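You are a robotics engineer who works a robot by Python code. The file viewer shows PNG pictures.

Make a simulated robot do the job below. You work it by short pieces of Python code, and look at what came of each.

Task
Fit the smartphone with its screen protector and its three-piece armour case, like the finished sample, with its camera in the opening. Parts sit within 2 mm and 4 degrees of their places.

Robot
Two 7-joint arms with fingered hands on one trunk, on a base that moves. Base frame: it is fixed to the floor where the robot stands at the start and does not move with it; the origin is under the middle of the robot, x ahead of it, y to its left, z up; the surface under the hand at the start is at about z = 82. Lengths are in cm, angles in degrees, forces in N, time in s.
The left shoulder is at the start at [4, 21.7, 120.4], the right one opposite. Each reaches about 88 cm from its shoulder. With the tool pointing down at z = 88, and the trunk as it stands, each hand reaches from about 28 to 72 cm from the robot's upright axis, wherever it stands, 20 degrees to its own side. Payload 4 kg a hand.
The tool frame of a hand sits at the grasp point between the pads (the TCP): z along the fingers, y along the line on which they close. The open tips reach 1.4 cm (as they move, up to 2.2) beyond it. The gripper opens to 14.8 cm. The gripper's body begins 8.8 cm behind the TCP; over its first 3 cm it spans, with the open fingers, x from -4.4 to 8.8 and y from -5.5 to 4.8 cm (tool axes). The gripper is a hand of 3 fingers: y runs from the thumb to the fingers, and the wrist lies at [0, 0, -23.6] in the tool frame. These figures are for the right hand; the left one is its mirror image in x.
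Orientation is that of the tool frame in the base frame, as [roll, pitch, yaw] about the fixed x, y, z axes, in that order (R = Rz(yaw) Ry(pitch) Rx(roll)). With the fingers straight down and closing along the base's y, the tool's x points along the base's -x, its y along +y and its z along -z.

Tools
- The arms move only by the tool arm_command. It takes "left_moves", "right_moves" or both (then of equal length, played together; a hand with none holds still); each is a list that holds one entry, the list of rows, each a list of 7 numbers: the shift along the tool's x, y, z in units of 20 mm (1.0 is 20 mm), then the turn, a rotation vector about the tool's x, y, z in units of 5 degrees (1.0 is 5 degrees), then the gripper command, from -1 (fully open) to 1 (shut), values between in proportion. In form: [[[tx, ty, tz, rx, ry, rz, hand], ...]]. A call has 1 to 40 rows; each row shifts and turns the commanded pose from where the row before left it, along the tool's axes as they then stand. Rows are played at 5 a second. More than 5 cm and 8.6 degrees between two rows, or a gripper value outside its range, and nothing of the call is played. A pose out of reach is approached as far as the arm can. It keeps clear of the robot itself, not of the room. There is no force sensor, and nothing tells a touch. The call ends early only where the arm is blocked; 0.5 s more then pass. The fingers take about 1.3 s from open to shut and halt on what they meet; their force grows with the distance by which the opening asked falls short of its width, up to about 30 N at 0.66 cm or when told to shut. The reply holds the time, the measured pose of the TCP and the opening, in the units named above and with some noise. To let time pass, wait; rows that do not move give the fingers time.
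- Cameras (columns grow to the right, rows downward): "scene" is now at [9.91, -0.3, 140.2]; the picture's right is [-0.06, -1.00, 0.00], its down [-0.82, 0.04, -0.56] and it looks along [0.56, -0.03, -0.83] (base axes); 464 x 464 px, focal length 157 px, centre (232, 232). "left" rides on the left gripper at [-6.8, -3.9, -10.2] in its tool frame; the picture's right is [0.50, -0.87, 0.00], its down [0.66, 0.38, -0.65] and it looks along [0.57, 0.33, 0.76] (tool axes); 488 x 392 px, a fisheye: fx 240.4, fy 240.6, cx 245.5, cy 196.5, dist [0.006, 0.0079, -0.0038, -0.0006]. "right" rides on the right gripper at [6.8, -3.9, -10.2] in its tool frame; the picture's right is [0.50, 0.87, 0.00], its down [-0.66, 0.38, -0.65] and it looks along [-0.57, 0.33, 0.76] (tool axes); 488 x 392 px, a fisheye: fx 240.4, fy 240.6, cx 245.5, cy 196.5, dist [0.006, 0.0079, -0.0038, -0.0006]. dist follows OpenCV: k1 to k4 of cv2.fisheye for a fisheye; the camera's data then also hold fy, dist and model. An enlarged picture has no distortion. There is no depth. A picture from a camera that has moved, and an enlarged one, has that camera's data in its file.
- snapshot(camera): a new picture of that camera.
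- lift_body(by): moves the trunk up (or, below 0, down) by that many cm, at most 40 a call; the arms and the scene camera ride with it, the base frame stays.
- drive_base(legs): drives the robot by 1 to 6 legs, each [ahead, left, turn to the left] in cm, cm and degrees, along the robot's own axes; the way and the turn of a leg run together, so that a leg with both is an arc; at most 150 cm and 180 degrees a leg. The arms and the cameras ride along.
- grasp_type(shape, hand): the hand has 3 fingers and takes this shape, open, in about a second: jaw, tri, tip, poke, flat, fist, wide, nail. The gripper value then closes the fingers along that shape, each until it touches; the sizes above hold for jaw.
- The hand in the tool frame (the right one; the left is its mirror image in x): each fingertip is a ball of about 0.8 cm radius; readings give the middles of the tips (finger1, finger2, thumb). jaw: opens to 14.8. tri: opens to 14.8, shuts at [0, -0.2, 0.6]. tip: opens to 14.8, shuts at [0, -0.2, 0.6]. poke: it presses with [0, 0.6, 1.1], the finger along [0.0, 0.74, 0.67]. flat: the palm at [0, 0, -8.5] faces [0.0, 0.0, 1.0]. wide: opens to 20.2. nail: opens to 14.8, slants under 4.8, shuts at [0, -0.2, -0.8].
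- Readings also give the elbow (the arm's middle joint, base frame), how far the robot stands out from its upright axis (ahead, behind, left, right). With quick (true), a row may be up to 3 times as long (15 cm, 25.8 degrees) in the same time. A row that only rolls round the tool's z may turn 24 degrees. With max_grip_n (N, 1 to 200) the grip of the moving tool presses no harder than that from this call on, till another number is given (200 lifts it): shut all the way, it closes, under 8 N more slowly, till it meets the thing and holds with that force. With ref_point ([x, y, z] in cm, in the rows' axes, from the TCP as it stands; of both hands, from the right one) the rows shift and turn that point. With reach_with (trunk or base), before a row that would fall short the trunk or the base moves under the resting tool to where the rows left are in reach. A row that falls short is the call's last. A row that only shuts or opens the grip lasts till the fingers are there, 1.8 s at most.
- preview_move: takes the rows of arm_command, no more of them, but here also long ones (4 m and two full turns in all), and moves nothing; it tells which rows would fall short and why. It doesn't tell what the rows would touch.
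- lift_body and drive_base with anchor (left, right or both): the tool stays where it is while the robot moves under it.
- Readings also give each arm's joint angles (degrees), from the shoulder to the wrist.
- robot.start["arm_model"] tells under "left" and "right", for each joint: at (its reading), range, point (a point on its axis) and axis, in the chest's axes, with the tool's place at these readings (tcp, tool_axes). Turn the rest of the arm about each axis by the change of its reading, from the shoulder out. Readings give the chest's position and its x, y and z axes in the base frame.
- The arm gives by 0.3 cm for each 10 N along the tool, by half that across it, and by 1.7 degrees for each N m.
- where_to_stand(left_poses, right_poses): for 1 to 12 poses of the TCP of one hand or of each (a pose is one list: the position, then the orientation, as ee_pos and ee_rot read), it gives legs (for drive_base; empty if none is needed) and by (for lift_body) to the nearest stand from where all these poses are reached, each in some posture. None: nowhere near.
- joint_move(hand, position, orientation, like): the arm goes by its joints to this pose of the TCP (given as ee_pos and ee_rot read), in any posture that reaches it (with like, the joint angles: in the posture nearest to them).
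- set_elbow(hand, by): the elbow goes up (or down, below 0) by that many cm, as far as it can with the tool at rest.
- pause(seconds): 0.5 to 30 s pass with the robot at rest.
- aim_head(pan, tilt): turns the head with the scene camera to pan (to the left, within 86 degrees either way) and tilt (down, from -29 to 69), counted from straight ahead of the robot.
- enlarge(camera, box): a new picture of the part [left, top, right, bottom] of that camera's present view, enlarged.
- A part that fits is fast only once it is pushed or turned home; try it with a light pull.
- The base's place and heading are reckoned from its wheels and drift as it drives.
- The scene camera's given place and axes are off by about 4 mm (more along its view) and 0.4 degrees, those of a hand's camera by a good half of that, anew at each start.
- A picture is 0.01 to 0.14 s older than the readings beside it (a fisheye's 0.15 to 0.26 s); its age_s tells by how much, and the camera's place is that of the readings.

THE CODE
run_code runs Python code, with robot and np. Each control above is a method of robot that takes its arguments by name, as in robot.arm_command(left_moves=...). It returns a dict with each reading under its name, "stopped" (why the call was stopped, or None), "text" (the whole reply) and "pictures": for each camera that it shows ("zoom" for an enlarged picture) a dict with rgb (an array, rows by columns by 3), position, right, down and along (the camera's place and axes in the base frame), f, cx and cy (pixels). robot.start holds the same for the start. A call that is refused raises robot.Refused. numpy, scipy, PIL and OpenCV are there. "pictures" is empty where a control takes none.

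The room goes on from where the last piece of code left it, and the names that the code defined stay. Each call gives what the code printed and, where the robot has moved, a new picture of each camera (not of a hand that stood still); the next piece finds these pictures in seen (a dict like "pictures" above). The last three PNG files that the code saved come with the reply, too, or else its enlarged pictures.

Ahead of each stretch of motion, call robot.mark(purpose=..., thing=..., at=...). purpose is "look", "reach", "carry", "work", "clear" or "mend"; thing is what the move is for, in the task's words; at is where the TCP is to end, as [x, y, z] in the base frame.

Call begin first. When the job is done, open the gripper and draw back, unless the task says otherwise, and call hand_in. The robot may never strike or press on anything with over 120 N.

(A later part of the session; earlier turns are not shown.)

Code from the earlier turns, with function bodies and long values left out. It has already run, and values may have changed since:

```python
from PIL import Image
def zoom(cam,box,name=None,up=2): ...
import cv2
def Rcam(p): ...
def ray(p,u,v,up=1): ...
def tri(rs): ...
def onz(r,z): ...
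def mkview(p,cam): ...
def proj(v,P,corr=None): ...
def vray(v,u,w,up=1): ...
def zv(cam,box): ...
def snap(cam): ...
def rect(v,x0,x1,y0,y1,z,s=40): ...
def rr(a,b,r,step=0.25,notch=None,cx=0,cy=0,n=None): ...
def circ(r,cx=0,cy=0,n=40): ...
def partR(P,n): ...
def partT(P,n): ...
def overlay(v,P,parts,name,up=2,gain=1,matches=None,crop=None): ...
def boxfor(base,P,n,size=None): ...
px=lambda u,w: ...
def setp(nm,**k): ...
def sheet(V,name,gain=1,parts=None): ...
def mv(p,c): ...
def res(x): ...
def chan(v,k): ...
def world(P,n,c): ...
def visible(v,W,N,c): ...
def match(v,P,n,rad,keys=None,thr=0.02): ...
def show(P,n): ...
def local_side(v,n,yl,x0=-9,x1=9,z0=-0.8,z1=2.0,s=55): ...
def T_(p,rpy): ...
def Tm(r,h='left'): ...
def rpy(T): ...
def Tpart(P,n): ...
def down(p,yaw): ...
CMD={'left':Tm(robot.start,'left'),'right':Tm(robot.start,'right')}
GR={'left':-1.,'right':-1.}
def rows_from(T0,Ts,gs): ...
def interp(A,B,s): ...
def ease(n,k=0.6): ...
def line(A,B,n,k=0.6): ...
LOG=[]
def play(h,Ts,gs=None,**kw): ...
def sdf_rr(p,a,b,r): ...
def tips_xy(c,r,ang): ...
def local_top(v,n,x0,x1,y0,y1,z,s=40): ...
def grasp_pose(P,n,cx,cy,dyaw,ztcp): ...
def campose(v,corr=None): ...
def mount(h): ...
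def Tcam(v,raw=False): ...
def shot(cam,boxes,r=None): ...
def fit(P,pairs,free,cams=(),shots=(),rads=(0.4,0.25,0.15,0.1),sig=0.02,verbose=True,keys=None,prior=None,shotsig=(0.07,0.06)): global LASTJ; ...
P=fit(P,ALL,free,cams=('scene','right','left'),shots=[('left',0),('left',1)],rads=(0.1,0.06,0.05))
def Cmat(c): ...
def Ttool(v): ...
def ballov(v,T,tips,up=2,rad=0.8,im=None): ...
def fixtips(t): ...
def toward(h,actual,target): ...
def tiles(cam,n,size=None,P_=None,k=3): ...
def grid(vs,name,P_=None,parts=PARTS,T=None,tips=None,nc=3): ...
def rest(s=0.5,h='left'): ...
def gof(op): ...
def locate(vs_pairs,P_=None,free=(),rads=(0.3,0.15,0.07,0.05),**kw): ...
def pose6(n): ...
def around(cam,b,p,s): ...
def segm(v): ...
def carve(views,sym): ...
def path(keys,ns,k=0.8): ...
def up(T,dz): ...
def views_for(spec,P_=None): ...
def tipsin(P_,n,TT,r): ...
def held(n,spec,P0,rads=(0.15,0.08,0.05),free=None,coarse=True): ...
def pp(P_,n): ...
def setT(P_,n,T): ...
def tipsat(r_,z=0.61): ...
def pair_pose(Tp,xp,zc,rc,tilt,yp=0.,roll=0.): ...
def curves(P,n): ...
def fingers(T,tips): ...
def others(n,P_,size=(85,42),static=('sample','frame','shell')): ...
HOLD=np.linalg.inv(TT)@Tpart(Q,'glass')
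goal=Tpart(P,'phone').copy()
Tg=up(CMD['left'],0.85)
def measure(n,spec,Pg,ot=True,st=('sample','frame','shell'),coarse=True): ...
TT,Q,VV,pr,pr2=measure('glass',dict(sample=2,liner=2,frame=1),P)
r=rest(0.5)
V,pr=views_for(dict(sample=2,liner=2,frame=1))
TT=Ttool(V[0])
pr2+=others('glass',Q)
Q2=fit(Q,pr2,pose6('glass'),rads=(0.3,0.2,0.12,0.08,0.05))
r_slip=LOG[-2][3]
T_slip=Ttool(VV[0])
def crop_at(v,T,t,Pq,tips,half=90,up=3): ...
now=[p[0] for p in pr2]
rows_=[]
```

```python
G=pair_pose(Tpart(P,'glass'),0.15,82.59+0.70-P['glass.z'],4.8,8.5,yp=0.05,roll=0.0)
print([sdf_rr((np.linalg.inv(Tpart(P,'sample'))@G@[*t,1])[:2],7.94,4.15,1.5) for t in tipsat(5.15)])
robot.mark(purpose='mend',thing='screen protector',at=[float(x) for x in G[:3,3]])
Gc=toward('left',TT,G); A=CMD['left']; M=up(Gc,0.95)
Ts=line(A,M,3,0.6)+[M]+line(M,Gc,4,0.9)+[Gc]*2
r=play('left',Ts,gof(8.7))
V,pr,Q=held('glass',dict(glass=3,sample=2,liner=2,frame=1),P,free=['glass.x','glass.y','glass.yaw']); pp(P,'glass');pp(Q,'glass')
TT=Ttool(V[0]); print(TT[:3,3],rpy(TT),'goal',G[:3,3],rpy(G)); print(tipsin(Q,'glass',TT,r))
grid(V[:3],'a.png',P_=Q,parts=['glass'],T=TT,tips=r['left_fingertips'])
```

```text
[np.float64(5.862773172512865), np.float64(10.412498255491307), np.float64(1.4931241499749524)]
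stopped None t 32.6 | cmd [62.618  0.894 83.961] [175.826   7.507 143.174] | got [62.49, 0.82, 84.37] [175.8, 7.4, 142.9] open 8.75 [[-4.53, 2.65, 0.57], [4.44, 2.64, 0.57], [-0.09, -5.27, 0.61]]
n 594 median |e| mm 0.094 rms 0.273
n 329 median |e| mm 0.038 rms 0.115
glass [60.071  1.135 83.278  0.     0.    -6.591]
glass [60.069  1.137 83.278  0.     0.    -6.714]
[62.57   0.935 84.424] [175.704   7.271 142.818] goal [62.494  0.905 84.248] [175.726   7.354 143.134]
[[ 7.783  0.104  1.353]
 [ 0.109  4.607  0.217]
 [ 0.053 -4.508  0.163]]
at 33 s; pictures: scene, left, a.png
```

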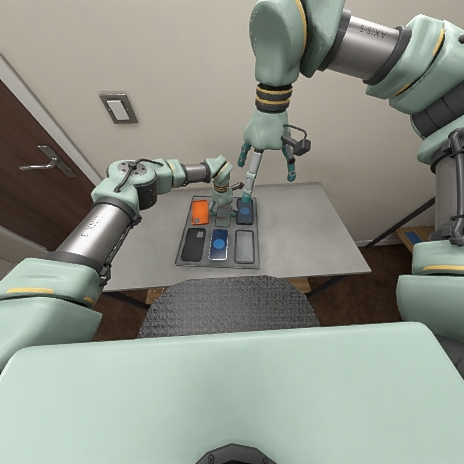

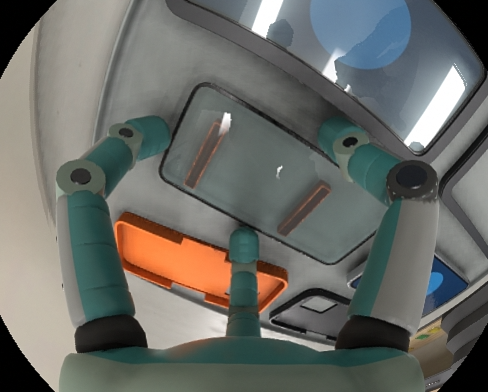

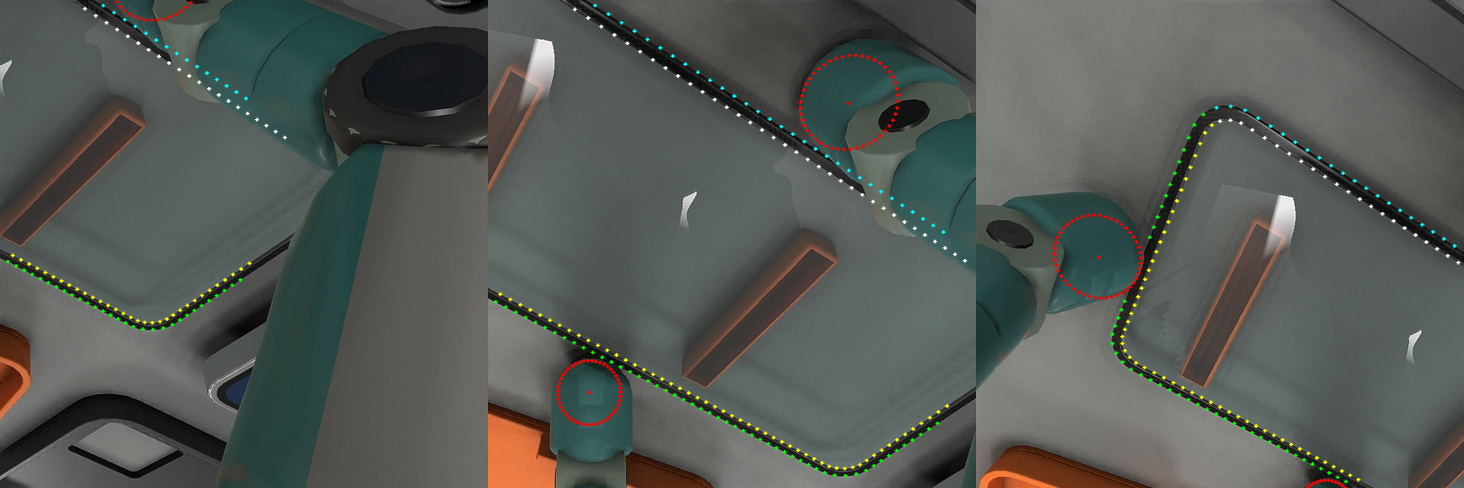

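```python
Tg=up(CMD['left'],0.15)
r=play('left',[Tg]*3,[gof(8.7),gof(6.7),gof(6.7)],max_grip_n=1)
V,pr,Q=held('glass',dict(glass=3,sample=2,liner=2,frame=1),P,free=['glass.x','glass.y','glass.yaw']); pp(Q,'glass')
TT=Ttool(V[0]); print(TT[:3,3],rpy(TT)); print(tipsin(Q,'glass',TT,r))
grid(V[:3],'a.png',P_=Q,parts=['glass'],T=TT,tips=r['left_fingertips'])
```

```text
stopped None t 33.4 | cmd [62.618  0.894 84.111] [175.826   7.507 143.174] | got [62.3, 0.94, 84.32] [175.9, 7.3, 143.0] open 7.68 [[-3.93, 2.21, 0.56], [4.25, 2.51, 0.61], [0.01, -4.58, 0.61]]
n 619 median |e| mm 0.104 rms 0.284
n 285 median |e| mm 0.021 rms 0.069
glass [60.207  1.323 83.278  0.     0.    -5.593]
[62.533  0.959 84.375] [175.755   7.247 142.855]
[[ 6.891 -0.288  1.201]
 [ 0.137  4.214  0.142]
 [ 0.078 -4.047  0.156]]
at 33 s; pictures: scene, left, a.png
```

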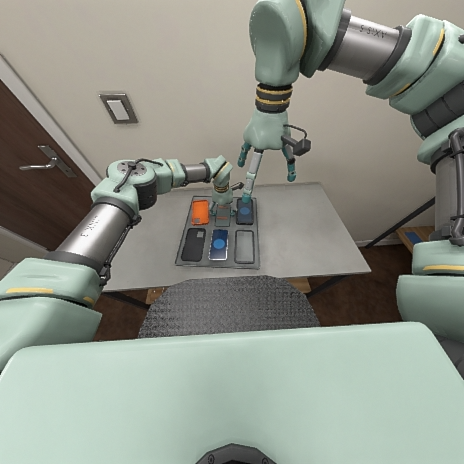

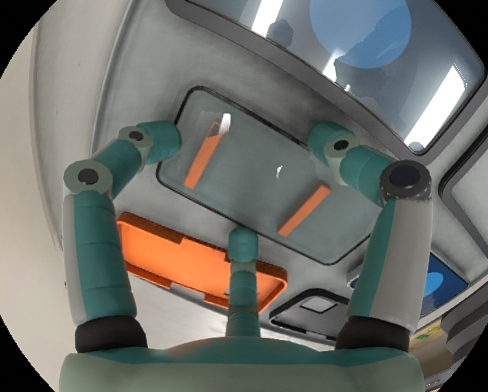

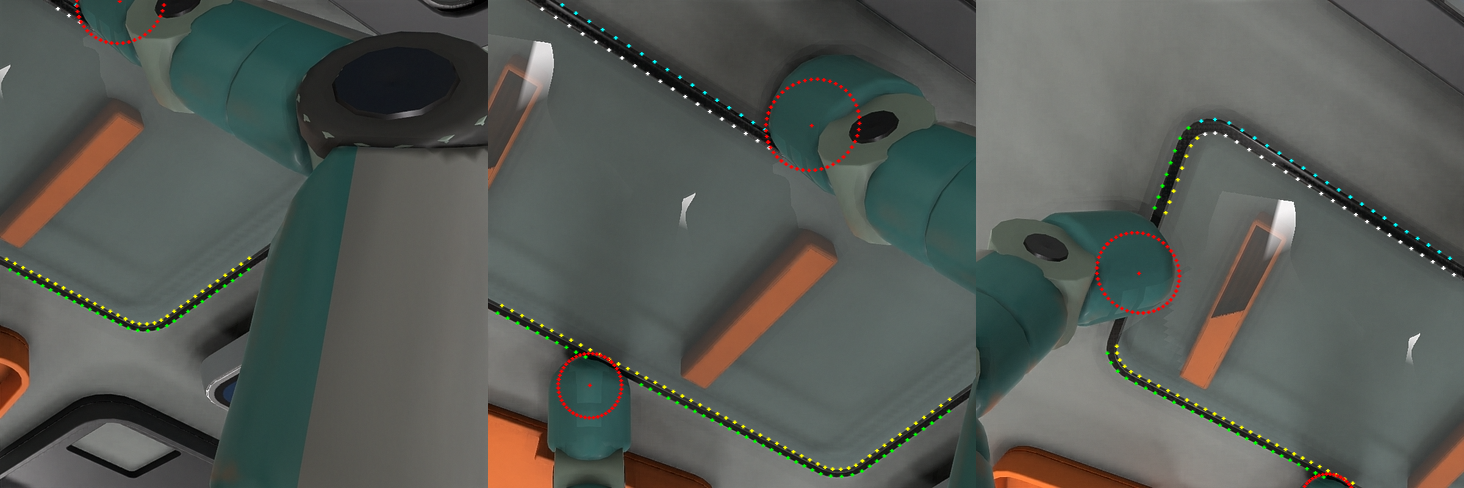

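```python
HOLD=np.linalg.inv(TT)@Tpart(Q,'glass')
goal=Tpart(P,'phone').copy(); goal[2,3]+=P['phone.h']
Gt=goal@np.linalg.inv(HOLD); print(Gt[:3,3],rpy(Gt))
robot.mark(purpose='carry',thing='screen protector',at=[float(x) for x in Gt[:3,3]])
A=CMD['left']; Gc=toward('left',TT,Gt); Ts=[]
for s,dz in((0,0.45),(0.02,1.25),(0.14,1.8),(0.38,1.95),(0.65,1.95),(0.87,1.8),(0.975,1.45),(1,1.1),(1,1.0)):
    T=interp(A,Gc,s); T[2,3]=A[2,3]+dz; Ts.append(T)
r=play('left',Ts)
V,pr=views_for(dict(frame=2,shell=2,sample=1)); locate(pr,rads=(0.4,0.25,0.12,0.06),shotsig=(0.1,0.3)); TT=Ttool(V[0]); print(TT[:3,3],rpy(TT))
Q=setT(P,'glass',TT@HOLD); V2,pr2=views_for(dict(glass=3),P_=Q); pr2+=others('glass',Q)
grid([p[0] for p in pr2],'a.png',P_=Q,parts=[])
```

```text
[46.132  3.027 85.192] [175.755   7.247 142.579]
stopped None t 35.8 | cmd [46.204  2.877 85.111] [175.825   7.507 142.897] | got [46.14, 3.02, 85.62] [175.6, 7.5, 143.0] open 6.7 [[-3.63, 2.13, 0.69], [3.2, 2.19, 0.51], [0.01, -4.21, 0.57]]
n 743 median |e| mm 0.096 rms 0.234
[46.131  3.084 85.688] [175.539   7.561 142.821]
at 36 s; pictures: scene, left, a.png
```

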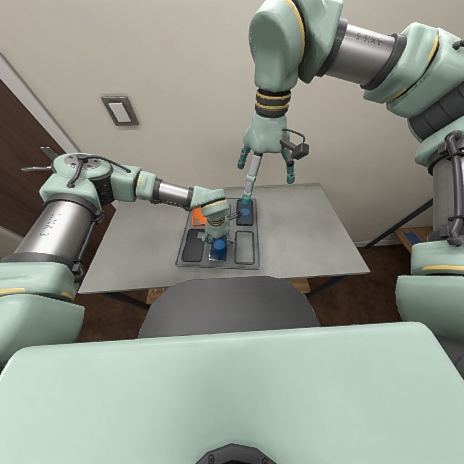

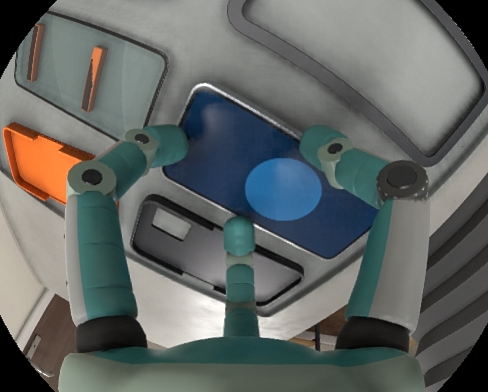

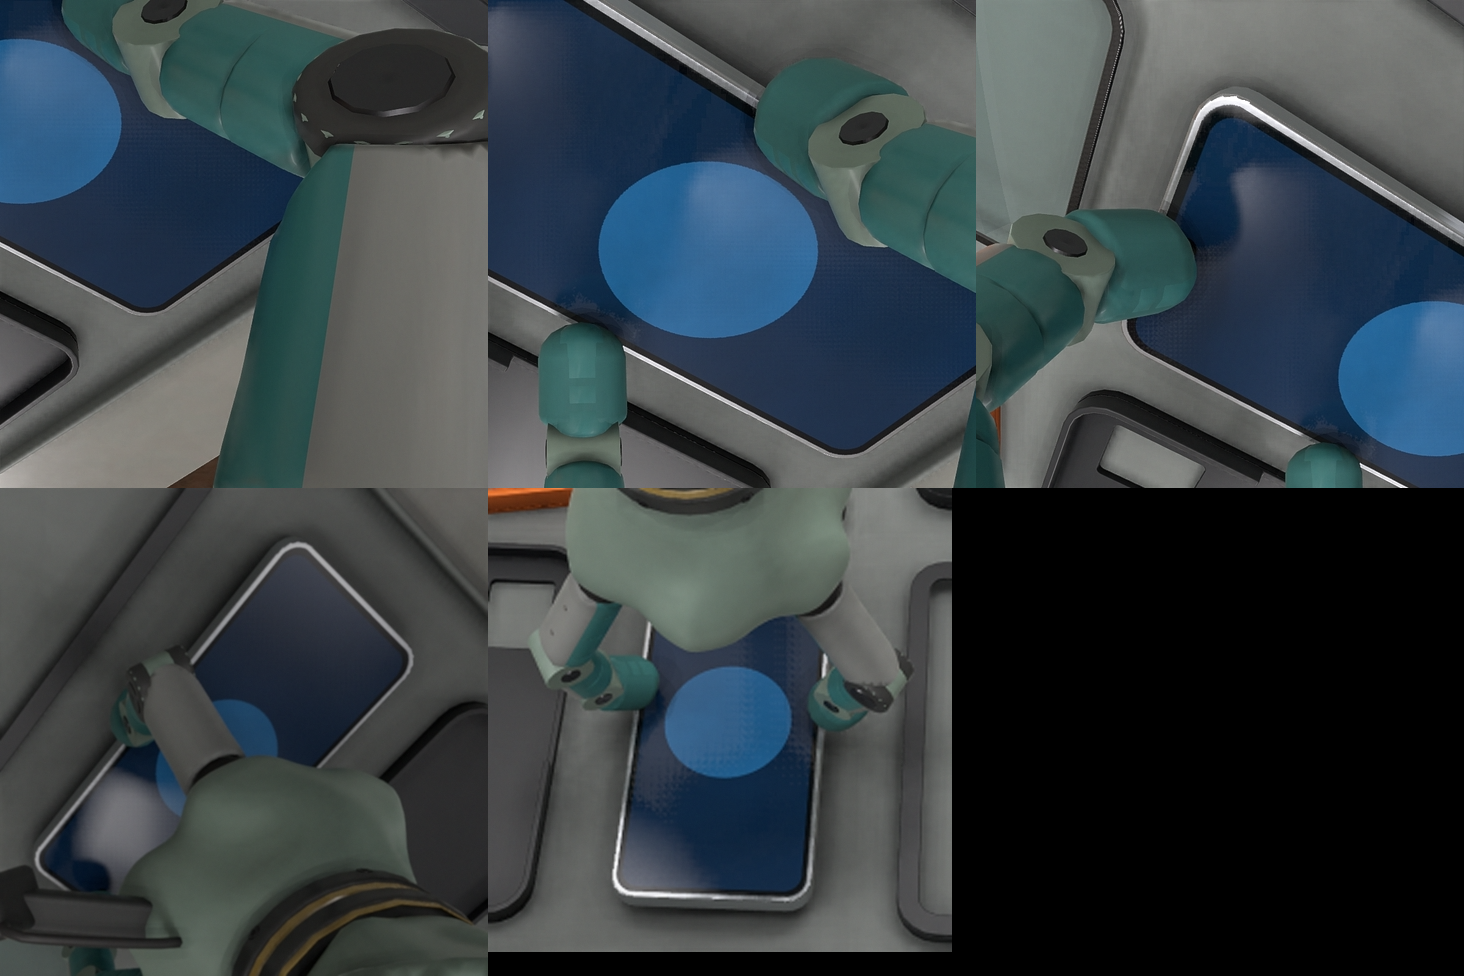

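```python
r=rest(0.5)
V,pr=views_for(dict(frame=2,shell=2,sample=1)); locate(pr,rads=(0.4,0.25,0.12,0.06),shotsig=(0.1,0.3)); TT=Ttool(V[0]); print(TT[:3,3],rpy(TT))
V2,pr2=views_for(dict(glass=2,phone=3)); pr2+=others('glass',P)+others('phone',P)
Q=fit(P,pr2,[n+'.'+k for n in('glass','phone') for k in('x','y','yaw')],rads=(0.5,0.3,0.15))
Q=fit(Q,pr2,pose6('glass')+pose6('phone'),rads=(0.1,0.06)); pp(Q,'glass'); pp(P,'phone'); pp(Q,'phone'); print(tipsin(Q,'phone',TT,r))
grid([p[0] for p in pr2],'a.png',P_=Q,parts=['glass','phone'])
print(r['text'])
```

```text
rest 36.3 [46.16, 3.01, 85.71] [175.5, 7.4, 142.8] 6.71 [[-3.63, 2.13, 0.69], [3.46, 2.06, 0.6], [-0.02, -4.17, 0.56]] right [44.39, -9.35, 115.04]
n 775 median |e| mm 0.114 rms 0.248
[46.182  3.05  85.754] [175.411   7.513 142.73 ]
n 1475 median |e| mm 0.134 rms 0.253
n 1464 median |e| mm 0.092 rms 0.172
glass [60.225  1.485 83.31  -0.046  0.103 -5.709]
phone [43.808  3.403 83.245  0.     0.    -5.869]
phone [43.787  3.405 83.315 -1.653 -0.052 -5.859]
[[ 6.686 -0.23   2.389]
 [ 0.636  3.396  1.656]
 [ 0.394 -3.733  1.45 ]]
clock: 36.3
left_ee_pos: [46.16, 3.01, 85.71]
left_ee_rot: [175.5, 7.4, 142.8]
left_opening: 6.71
left_shape: jaw
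left_fingertips: [[-3.63, 2.13, 0.69], [3.46, 2.06, 0.6], [-0.02, -4.17, 0.56]]
left_joint angles: [89.6, 16.2, -112.4, 106.4, -129.6, 80.7, -54.8]
left_elbow: [39.96, 28.99, 119.91]
right_ee_pos: [44.39, -9.35, 115.04]
right_ee_rot: [180.0, -0.1, 179.8]
right_opening: 14.79
right_shape: jaw
right_fingertips: [[7.12, 4.1, 0.66], [-7.12, 4.1, 0.6], [-0.04, -8.22, 0.6]]
right_joint angles: [110.4, 26.7, -84.8, 102.9, -111.9, 123.6, 125.9]
right_elbow: [35.85, -35.27, 133.18]
trunk travel left (down, up): [-38.2, 12.4]
robot x, y, heading: [0.39, -0.19, -0.1]
stands out: [53.0, 27.6, 35.7, 41.6]
chest position: [0.58, -0.11, 120.99]
chest axes: [[1.0, 0.0, -0.0044], [0.0, 1.0, 0.0004], [0.0044, -0.0004, 1.0]]
head pan, tilt: [-3.2, 55.3]
at 36 s; pictures: scene, a.png
```

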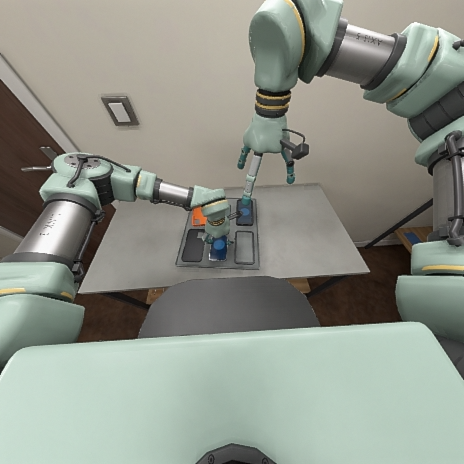

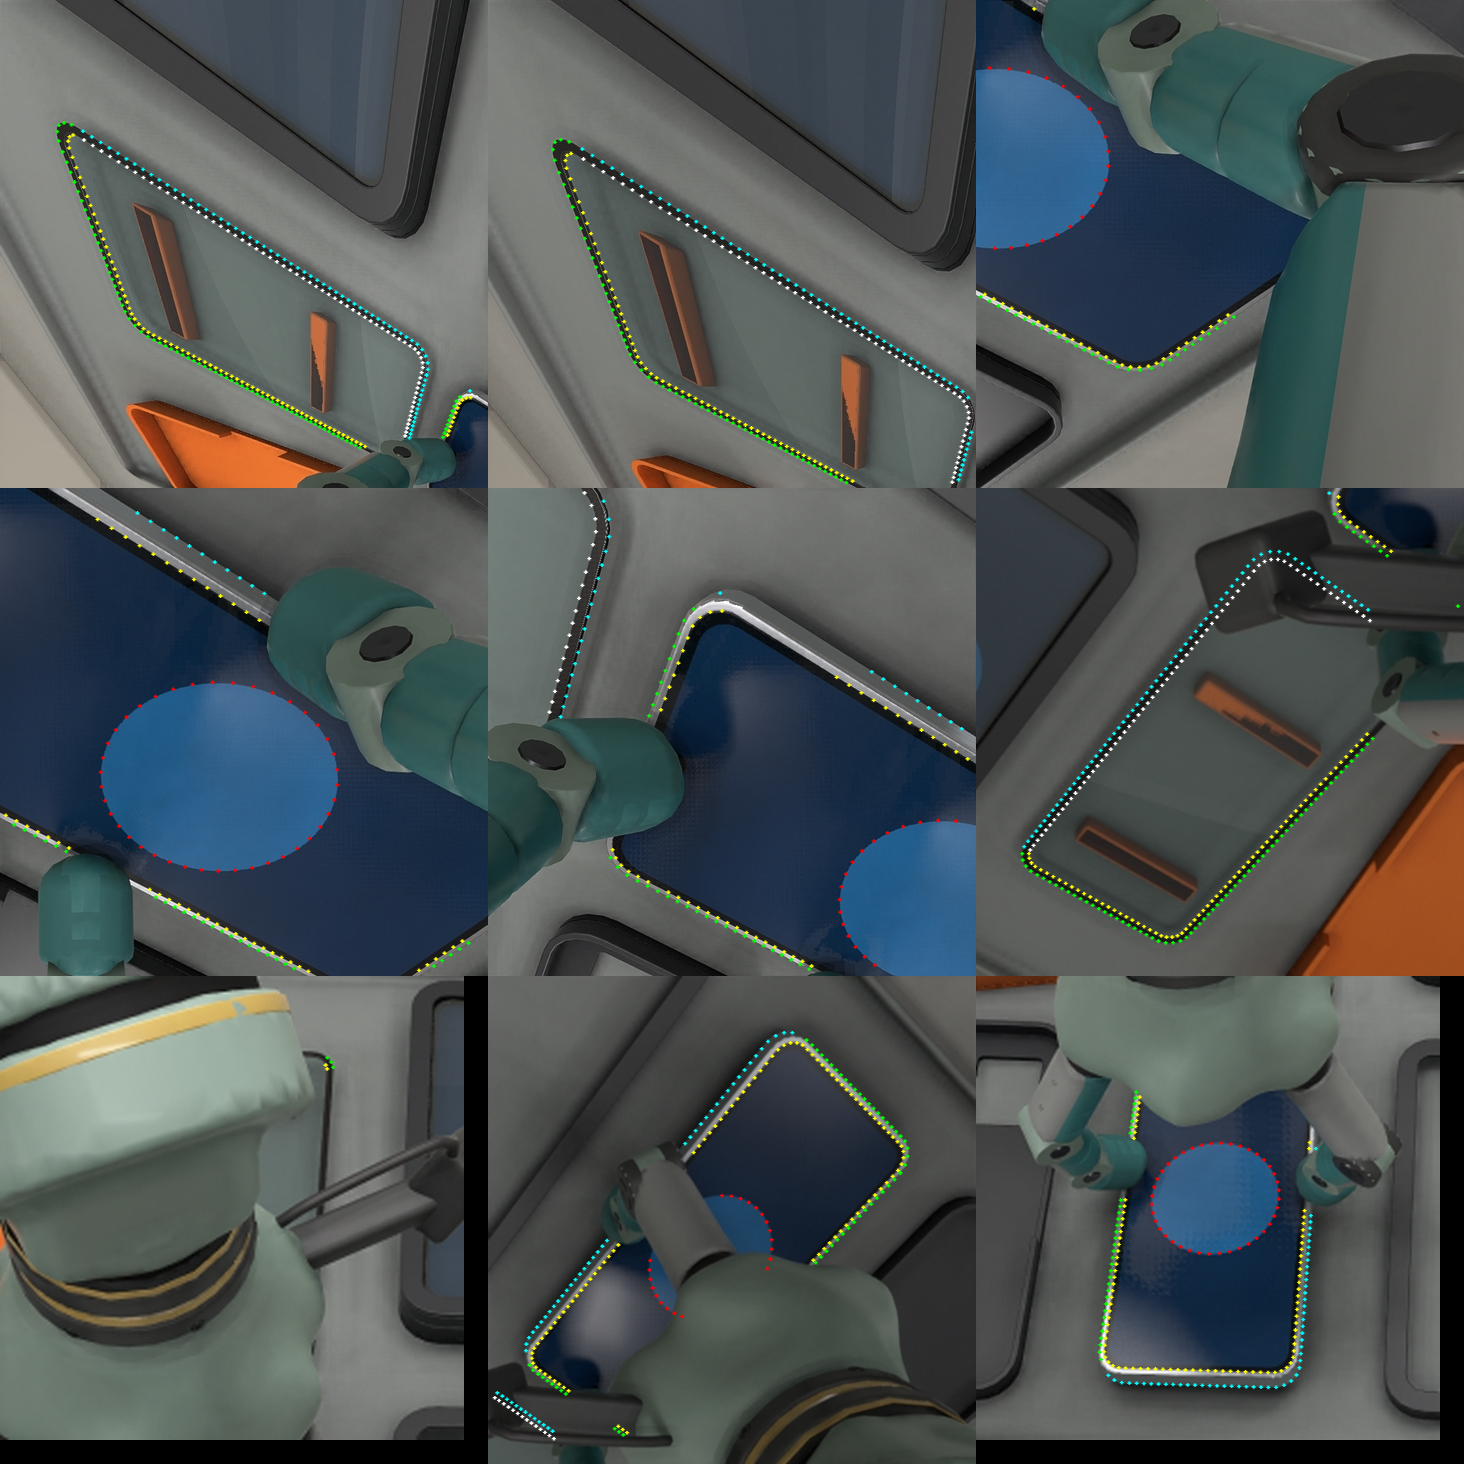

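```python
for k in('x','y','yaw'): P['glass.'+k]=Q['glass.'+k]
G=pair_pose(Tpart(P,'phone'),0.2,0.46,4.88,12.5)
robot.mark(purpose='reach',thing='smartphone',at=[float(x) for x in G[:3,3]])
TTfree=up(TT,-0.3)
Gc=toward('left',TTfree,up(G,1.35)); A=CMD['left']
Ts=[up(A,0.45)]+line(up(A,0.45),Gc,4,0.7)+[Gc]*3
r=play('left',Ts,[gof(6.7)]+[gof(9.1)]*7,max_grip_n=10)
V,pr=views_for(dict(frame=2,shell=2,sample=1,glass=1)); locate(pr,rads=(0.4,0.25,0.12,0.06),shotsig=(0.1,0.3)); TT=Ttool(V[0]); print(TT[:3,3],rpy(TT),'goal',up(G,1.35)[:3,3],rpy(G))
V2,pr2=views_for(dict(phone=3)); pr2+=others('phone',P)
Q=fit(P,pr2,pose6('phone'),rads=(0.2,0.1,0.06)); pp(P,'phone'); pp(Q,'phone'); print(tipsin(Q,'phone',TT,r))
grid([p[0] for p in pr2],'a.png',P_=Q,parts=['phone'])
```

```text
stopped None t 38.1 | cmd [46.269  2.984 85.835] [174.092  10.792 143.724] | got [46.1, 3.14, 86.0] [174.2, 10.6, 143.8] open 9.24 [[-4.66, 2.79, 0.69], [4.66, 2.65, 0.53], [-0.04, -5.38, 0.63]]
n 912 median |e| mm 0.079 rms 0.143
[46.183  3.213 86.081] [174.056  10.593 143.617] goal [46.245  3.152 86.179] [173.675  10.804 143.532]
n 761 median |e| mm 0.107 rms 0.208
phone [43.808  3.403 83.245  0.     0.    -5.869]
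phone [43.783  3.418 83.241  0.269 -0.007 -5.847]
[[ 7.863  0.143  3.304]
 [-0.13   4.67   1.713]
 [-0.056 -4.635  1.705]]
at 38 s; pictures: scene, left, a.png
```

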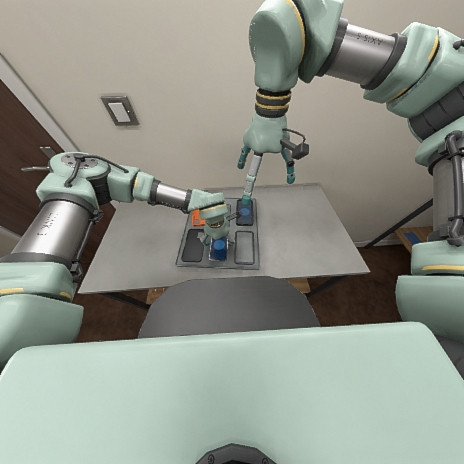

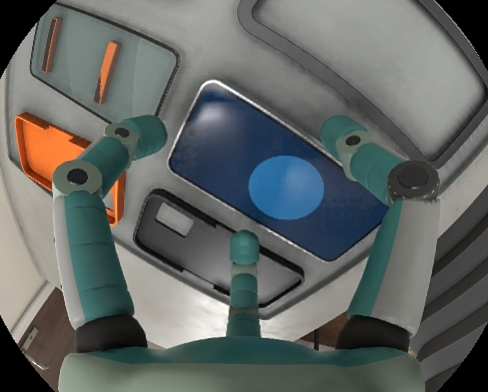

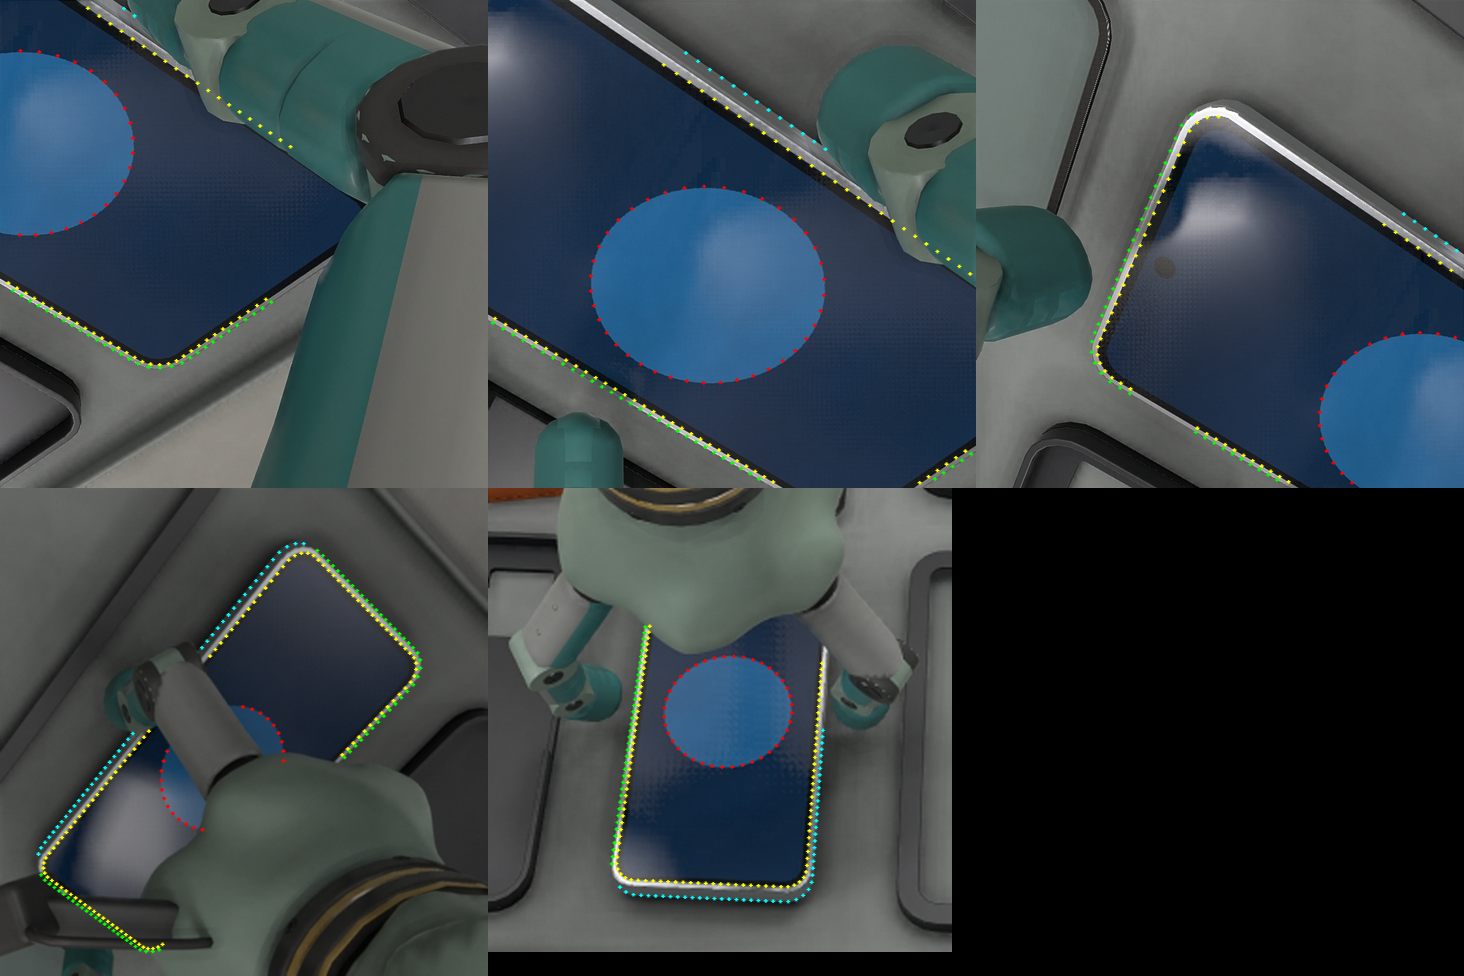

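```python
_c2=curves
def curves(P,n):
    d=_c2(P,n)
    if n=='phone': d.pop('bo')
    return d
for k in('x','y','yaw'): P['phone.'+k]=Q['phone.'+k]
G=pair_pose(Tpart(P,'phone'),0.25,0.40,4.88,13.8)
Gc=toward('left',TT,G)
r=play('left',line(CMD['left'],Gc,4,0.9)+[Gc])
r=play('left',[Gc]*3,[gof(7.3)]*3,max_grip_n=10)
HOLD=np.linalg.inv(G)@Tpart(P,'phone')
TT,Q,VV,pr,pr2=measure('phone',dict(frame=2,shell=2,sample=1,glass=1),P)
HOLD=np.linalg.inv(TT)@Tpart(Q,'phone')
grid(VV,'a.png',P_=Q,parts=['phone'])
```

```text
stopped None t 39.2 | cmd [46.334  2.933 84.574] [173.035  12.121 143.53 ] | got [46.31, 3.06, 84.88] [172.9, 12.3, 143.5] open 9.24 [[-4.66, 2.79, 0.69], [4.66, 2.65, 0.53], [-0.04, -5.38, 0.63]]
stopped None t 41.3 | cmd [46.334  2.933 84.574] [173.035  12.121 143.53 ] | got [46.31, 3.01, 84.85] [172.9, 12.1, 143.4] open 7.5 [[-3.51, 2.05, 0.62], [4.09, 2.46, 0.6], [-0.01, -4.73, 0.61]]
phone [43.889  3.359 83.264 -0.136 -0.353 -5.826]
n 572 median |e| mm 0.103 rms 0.193
phone [43.967  3.384 83.238  0.154  0.076 -6.906]
tool [46.341  3.113 84.854] [172.933  12.295 143.428]
[[ 6.479  0.12   2.017]
 [ 0.216  4.149  0.448]
 [ 0.331 -4.127  0.47 ]]
at 41 s; pictures: scene, left, a.png
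```

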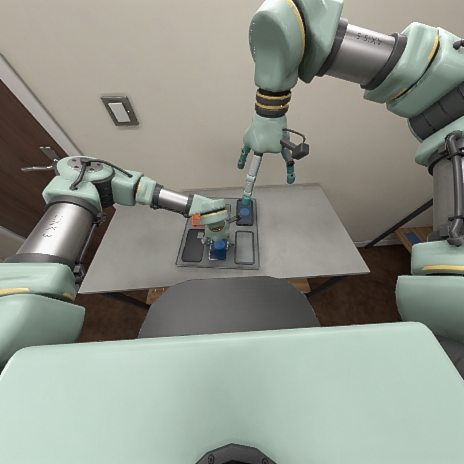

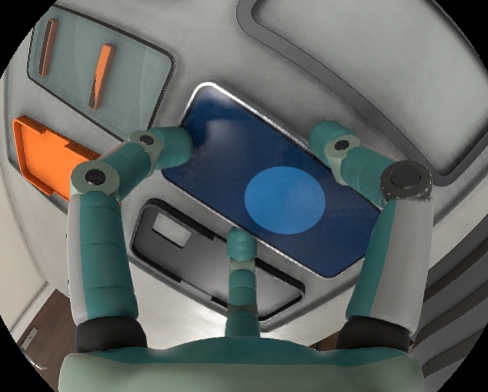

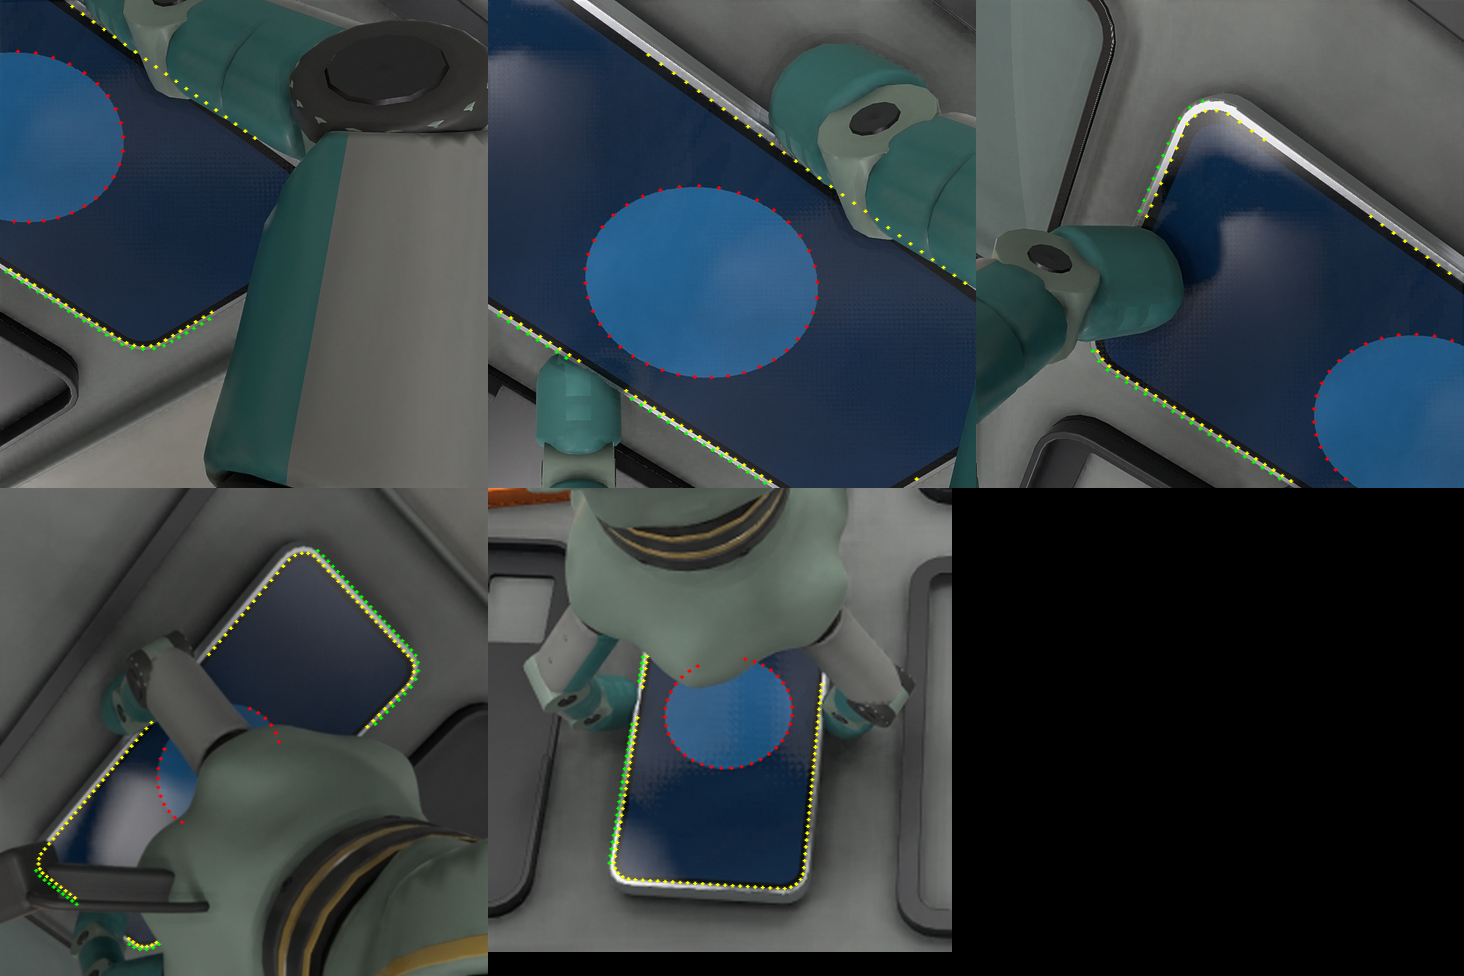

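```python
goalP=Tpart(P,'liner').copy(); goalP[2,3]+=0.25
robot.mark(purpose='carry',thing='smartphone',at=[float(x) for x in (goalP@np.linalg.inv(HOLD))[:3,3]])
Tg=up(CMD['left'],0.8)
r=play('left',line(CMD['left'],Tg,4,0.9)+[Tg])
TT,Q,VV,pr,pr2=measure('phone',dict(frame=2,shell=2,sample=1,glass=1),P)
r=rest(0.8)
TT,Q,VV,pr,pr2=measure('phone',dict(frame=2,shell=2,sample=1,glass=1),P)
grid(VV,'a.png',P_=Q,parts=['phone'])
```

```text
stopped None t 42.9 | cmd [46.334  2.933 85.374] [173.035  12.121 143.53 ] | got [46.19, 3.1, 85.5] [173.1, 12.2, 143.5] open 7.44 [[-3.37, 1.81, 0.51], [4.23, 2.51, 0.69], [-0.01, -4.73, 0.61]]
phone [43.898  3.408 83.955  0.176  0.068 -6.878]
n 515 median |e| mm 0.155 rms 0.275
phone [44.013  3.385 83.963  0.179 -3.107 -6.971]
tool [46.272  3.137 85.572] [172.91   12.291 143.451]
[[ 6.209 -0.005  1.716]
 [ 0.038  4.27   0.327]
 [ 0.246 -4.117  0.449]]
rest 43.7 [46.21, 3.11, 85.5] [173.0, 12.3, 143.6] 7.13 [[-2.74, 1.54, 0.37], [4.0, 2.61, 0.6], [0.01, -4.56, 0.62]] right [44.42, -9.34, 115.04]
phone [43.912  3.424 83.964  0.179  0.052 -6.865]
n 558 median |e| mm 0.103 rms 0.178
phone [44.107  3.455 83.965  0.807 -3.126 -8.428]
tool [46.286  3.154 85.581] [172.899  12.303 143.462]
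[[ 5.438  0.155  1.731]
 [ 0.085  4.192  0.434]
 [ 0.341 -4.009  0.5  ]]
at 44 s; pictures: scene, left, a.png
```

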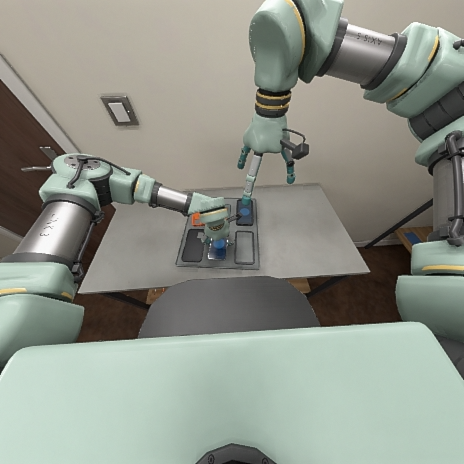

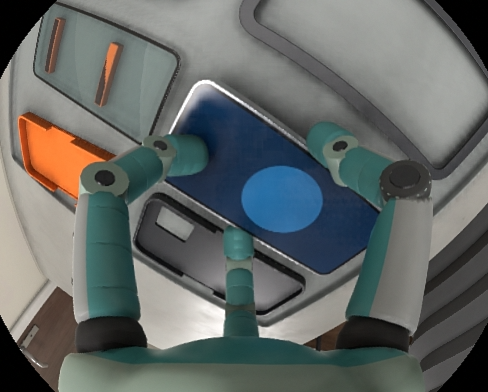

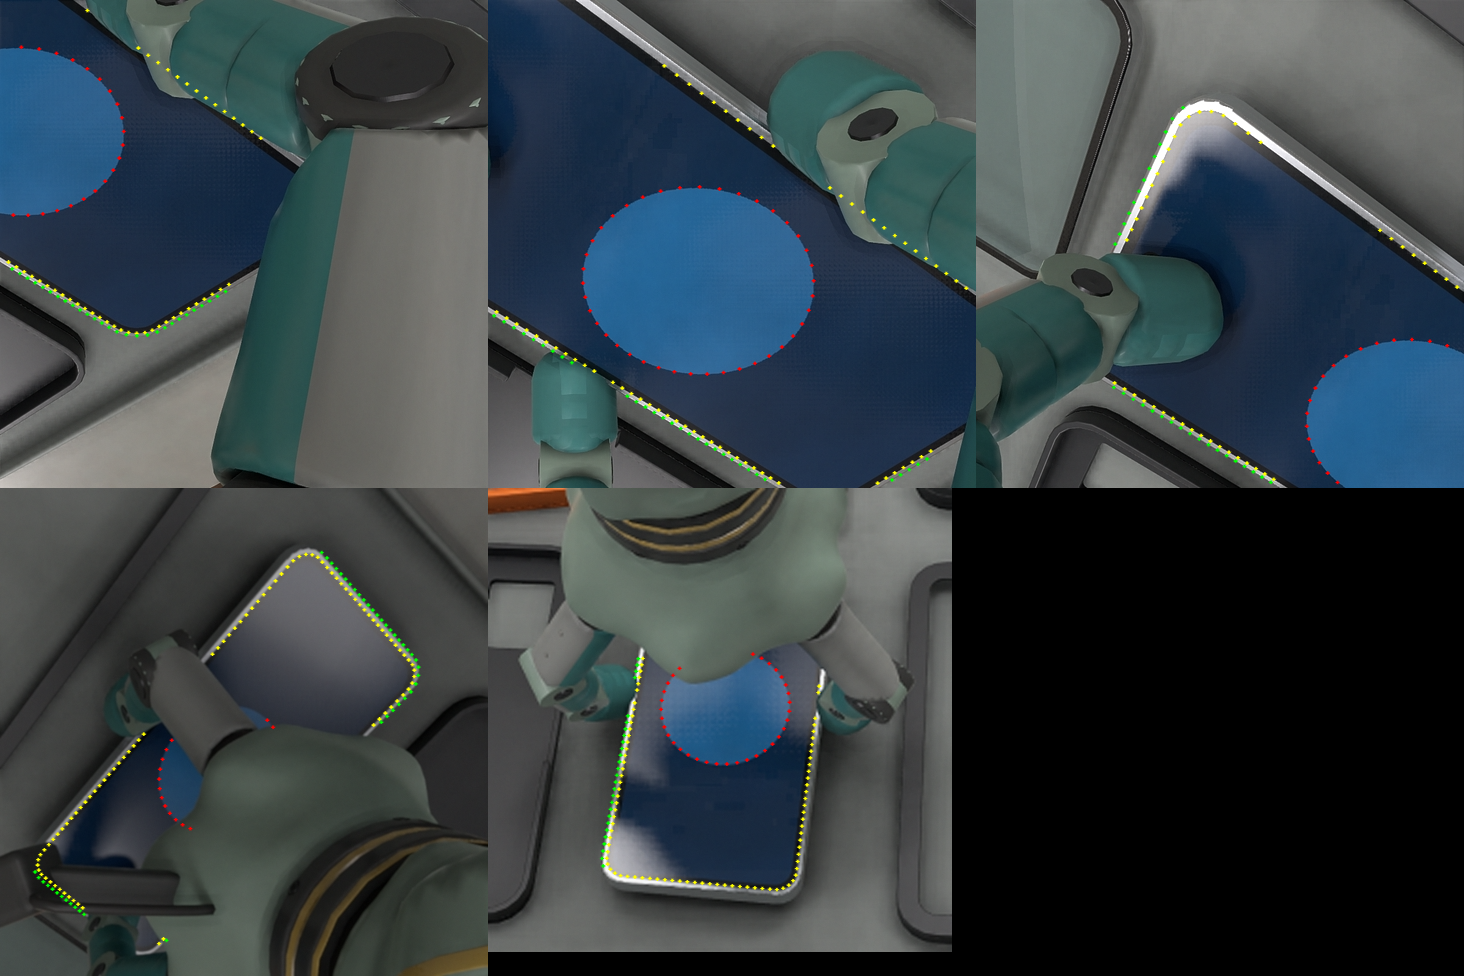

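```python
HOLD=np.linalg.inv(TT)@Tpart(Q,'phone'); Qh=Q
def trap(n,a=4):
    v=np.minimum(1,np.minimum(np.arange(n)+.7,n-np.arange(n)-.3)/a); return np.cumsum(v)/v.sum()
def carry_turn(Tstart,Tgoal,dyaw,n,zc,OFFT,H,lift_rows=3):
    p0,p1=Tstart[:3,3],Tgoal[:3,3]; e0=rpy(Tstart); e1=rpy(Tgoal); Ts=[]
    sm=lambda x:np.clip(x,0,1)**2*(3-2*np.clip(x,0,1))
    S=np.r_[np.zeros(1),trap(n-1)]
    for i,s in enumerate(S):
        u=(i+1)/n; p=p0+(p1-p0)*sm((u-0.04)/0.9)
        p[2]=p0[2]+(zc-p0[2])*sm((i+1)/(lift_rows+1))+(p1[2]-zc)*sm((i+1-(n-5))/5)
        T=T_(p,[e0[0]+(e1[0]-e0[0])*s,e0[1]+(e1[1]-e0[1])*s,e0[2]+dyaw*s])@np.linalg.inv(H)
        Ts.append(OFFT(T))
    return Ts
def offs(A,TT):
    dp=A[:3,3]-TT[:3,3]; dR=A[:3,:3]@TT[:3,:3].T
    def f(T):
        T=T.copy(); T[:3,3]+=dp; T[:3,:3]=dR@T[:3,:3]; return T
    return f
hov=up(Tpart(P,'liner'),1.75)
Ts=carry_turn(Tpart(Q,'phone'),hov,P['liner.yaw']-Q['phone.yaw'],29,85.8,offs(CMD['left'],TT),HOLD)
rows=rows_from(CMD['left'],Ts,[GR['left']]*len(Ts)); a=np.array(rows); print(np.linalg.norm(a[:,:3],axis=1).max()*2,np.linalg.norm(a[:,3:6],axis=1).max()*5)
print(Ts[-1][:3,3],rpy(Ts[-1]))
print(robot.preview_move(left_moves=[rows+rows_from(Ts[-1],[up(Ts[-1],-1.6)],[GR['left']])])['text'])
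```

```text
0.9909154159316843 7.862516791148675
[60.4   12.005 85.627] [175.024  10.124 -24.287]
every row is in reach
left fingertips at the last pose, as now bent (base frame): [[57.1, 11.7, 84.4], [62.7, 8.0, 83.1], [62.0, 16.2, 83.2]]
at 44 s; pictures: scene
```

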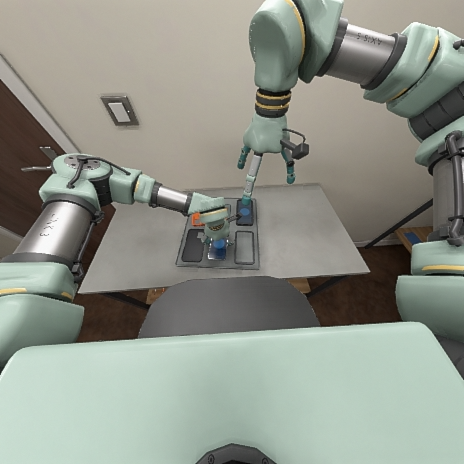

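```python
r=play('left',Ts+[Ts[-1]]*3)
def measure2(n,m,spec,Pg,stat=('sample','frame','shell'),mfree=('x','y','yaw'),keysm=None,ot=True):
    """held part n and its seat part m, from the left camera and the two others"""
    V,pr=views_for(spec,P_=Pg); locate(pr,Pg,rads=(0.35,0.2,0.1,0.06),shotsig=(0.1,0.3),verbose=False); TT=Ttool(V[0])
    Q=setT(Pg,n,TT@HOLD)
    V2,pr2=views_for({n:3},P_=Q)
    if ot: pr2=pr2+others(n,Q,static=stat)
    Q=fit(Q,pr2,pose6(n),rads=(0.35,0.2),verbose=False); Q=fit(Q,pr2,pose6(n),rads=(0.12,0.07,0.05))
    return TT,Q,[p[0] for p in pr2],pr,pr2
TT,Q,VV,pr,pr2=measure2('phone','liner',dict(glass=2,shell=2,sample=2),P)
pp(Q,'phone'); pp(P,'liner'); print(TT[:3,3],rpy(TT)); print(tipsin(Q,'phone',TT,r))
grid(VV+[p[0] for p in pr[:4]],'a.png',P_=Q)
```

```text
stopped None t 50.8 | cmd [60.4   12.005 85.627] [175.024  10.124 -24.287] | got [60.36, 12.13, 85.62] [175.0, 10.1, -24.4] open 7.51 [[-3.37, 2.07, 0.66], [4.19, 2.49, 0.58], [0.02, -4.66, 0.62]]
n 656 median |e| mm 0.111 rms 0.241
phone [  62.919   12.313   84.069   -0.734   -1.781 -174.657]
liner [ 62.629  12.403  82.591   0.      0.    183.395]
[60.523 12.053 85.72 ] [174.784  10.081 -24.324]
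[[ 6.467  0.176  1.581]
 [ 0.151  4.24   0.621]
 [ 0.302 -4.036  0.561]]
at 51 s; pictures: scene, left, a.png
```

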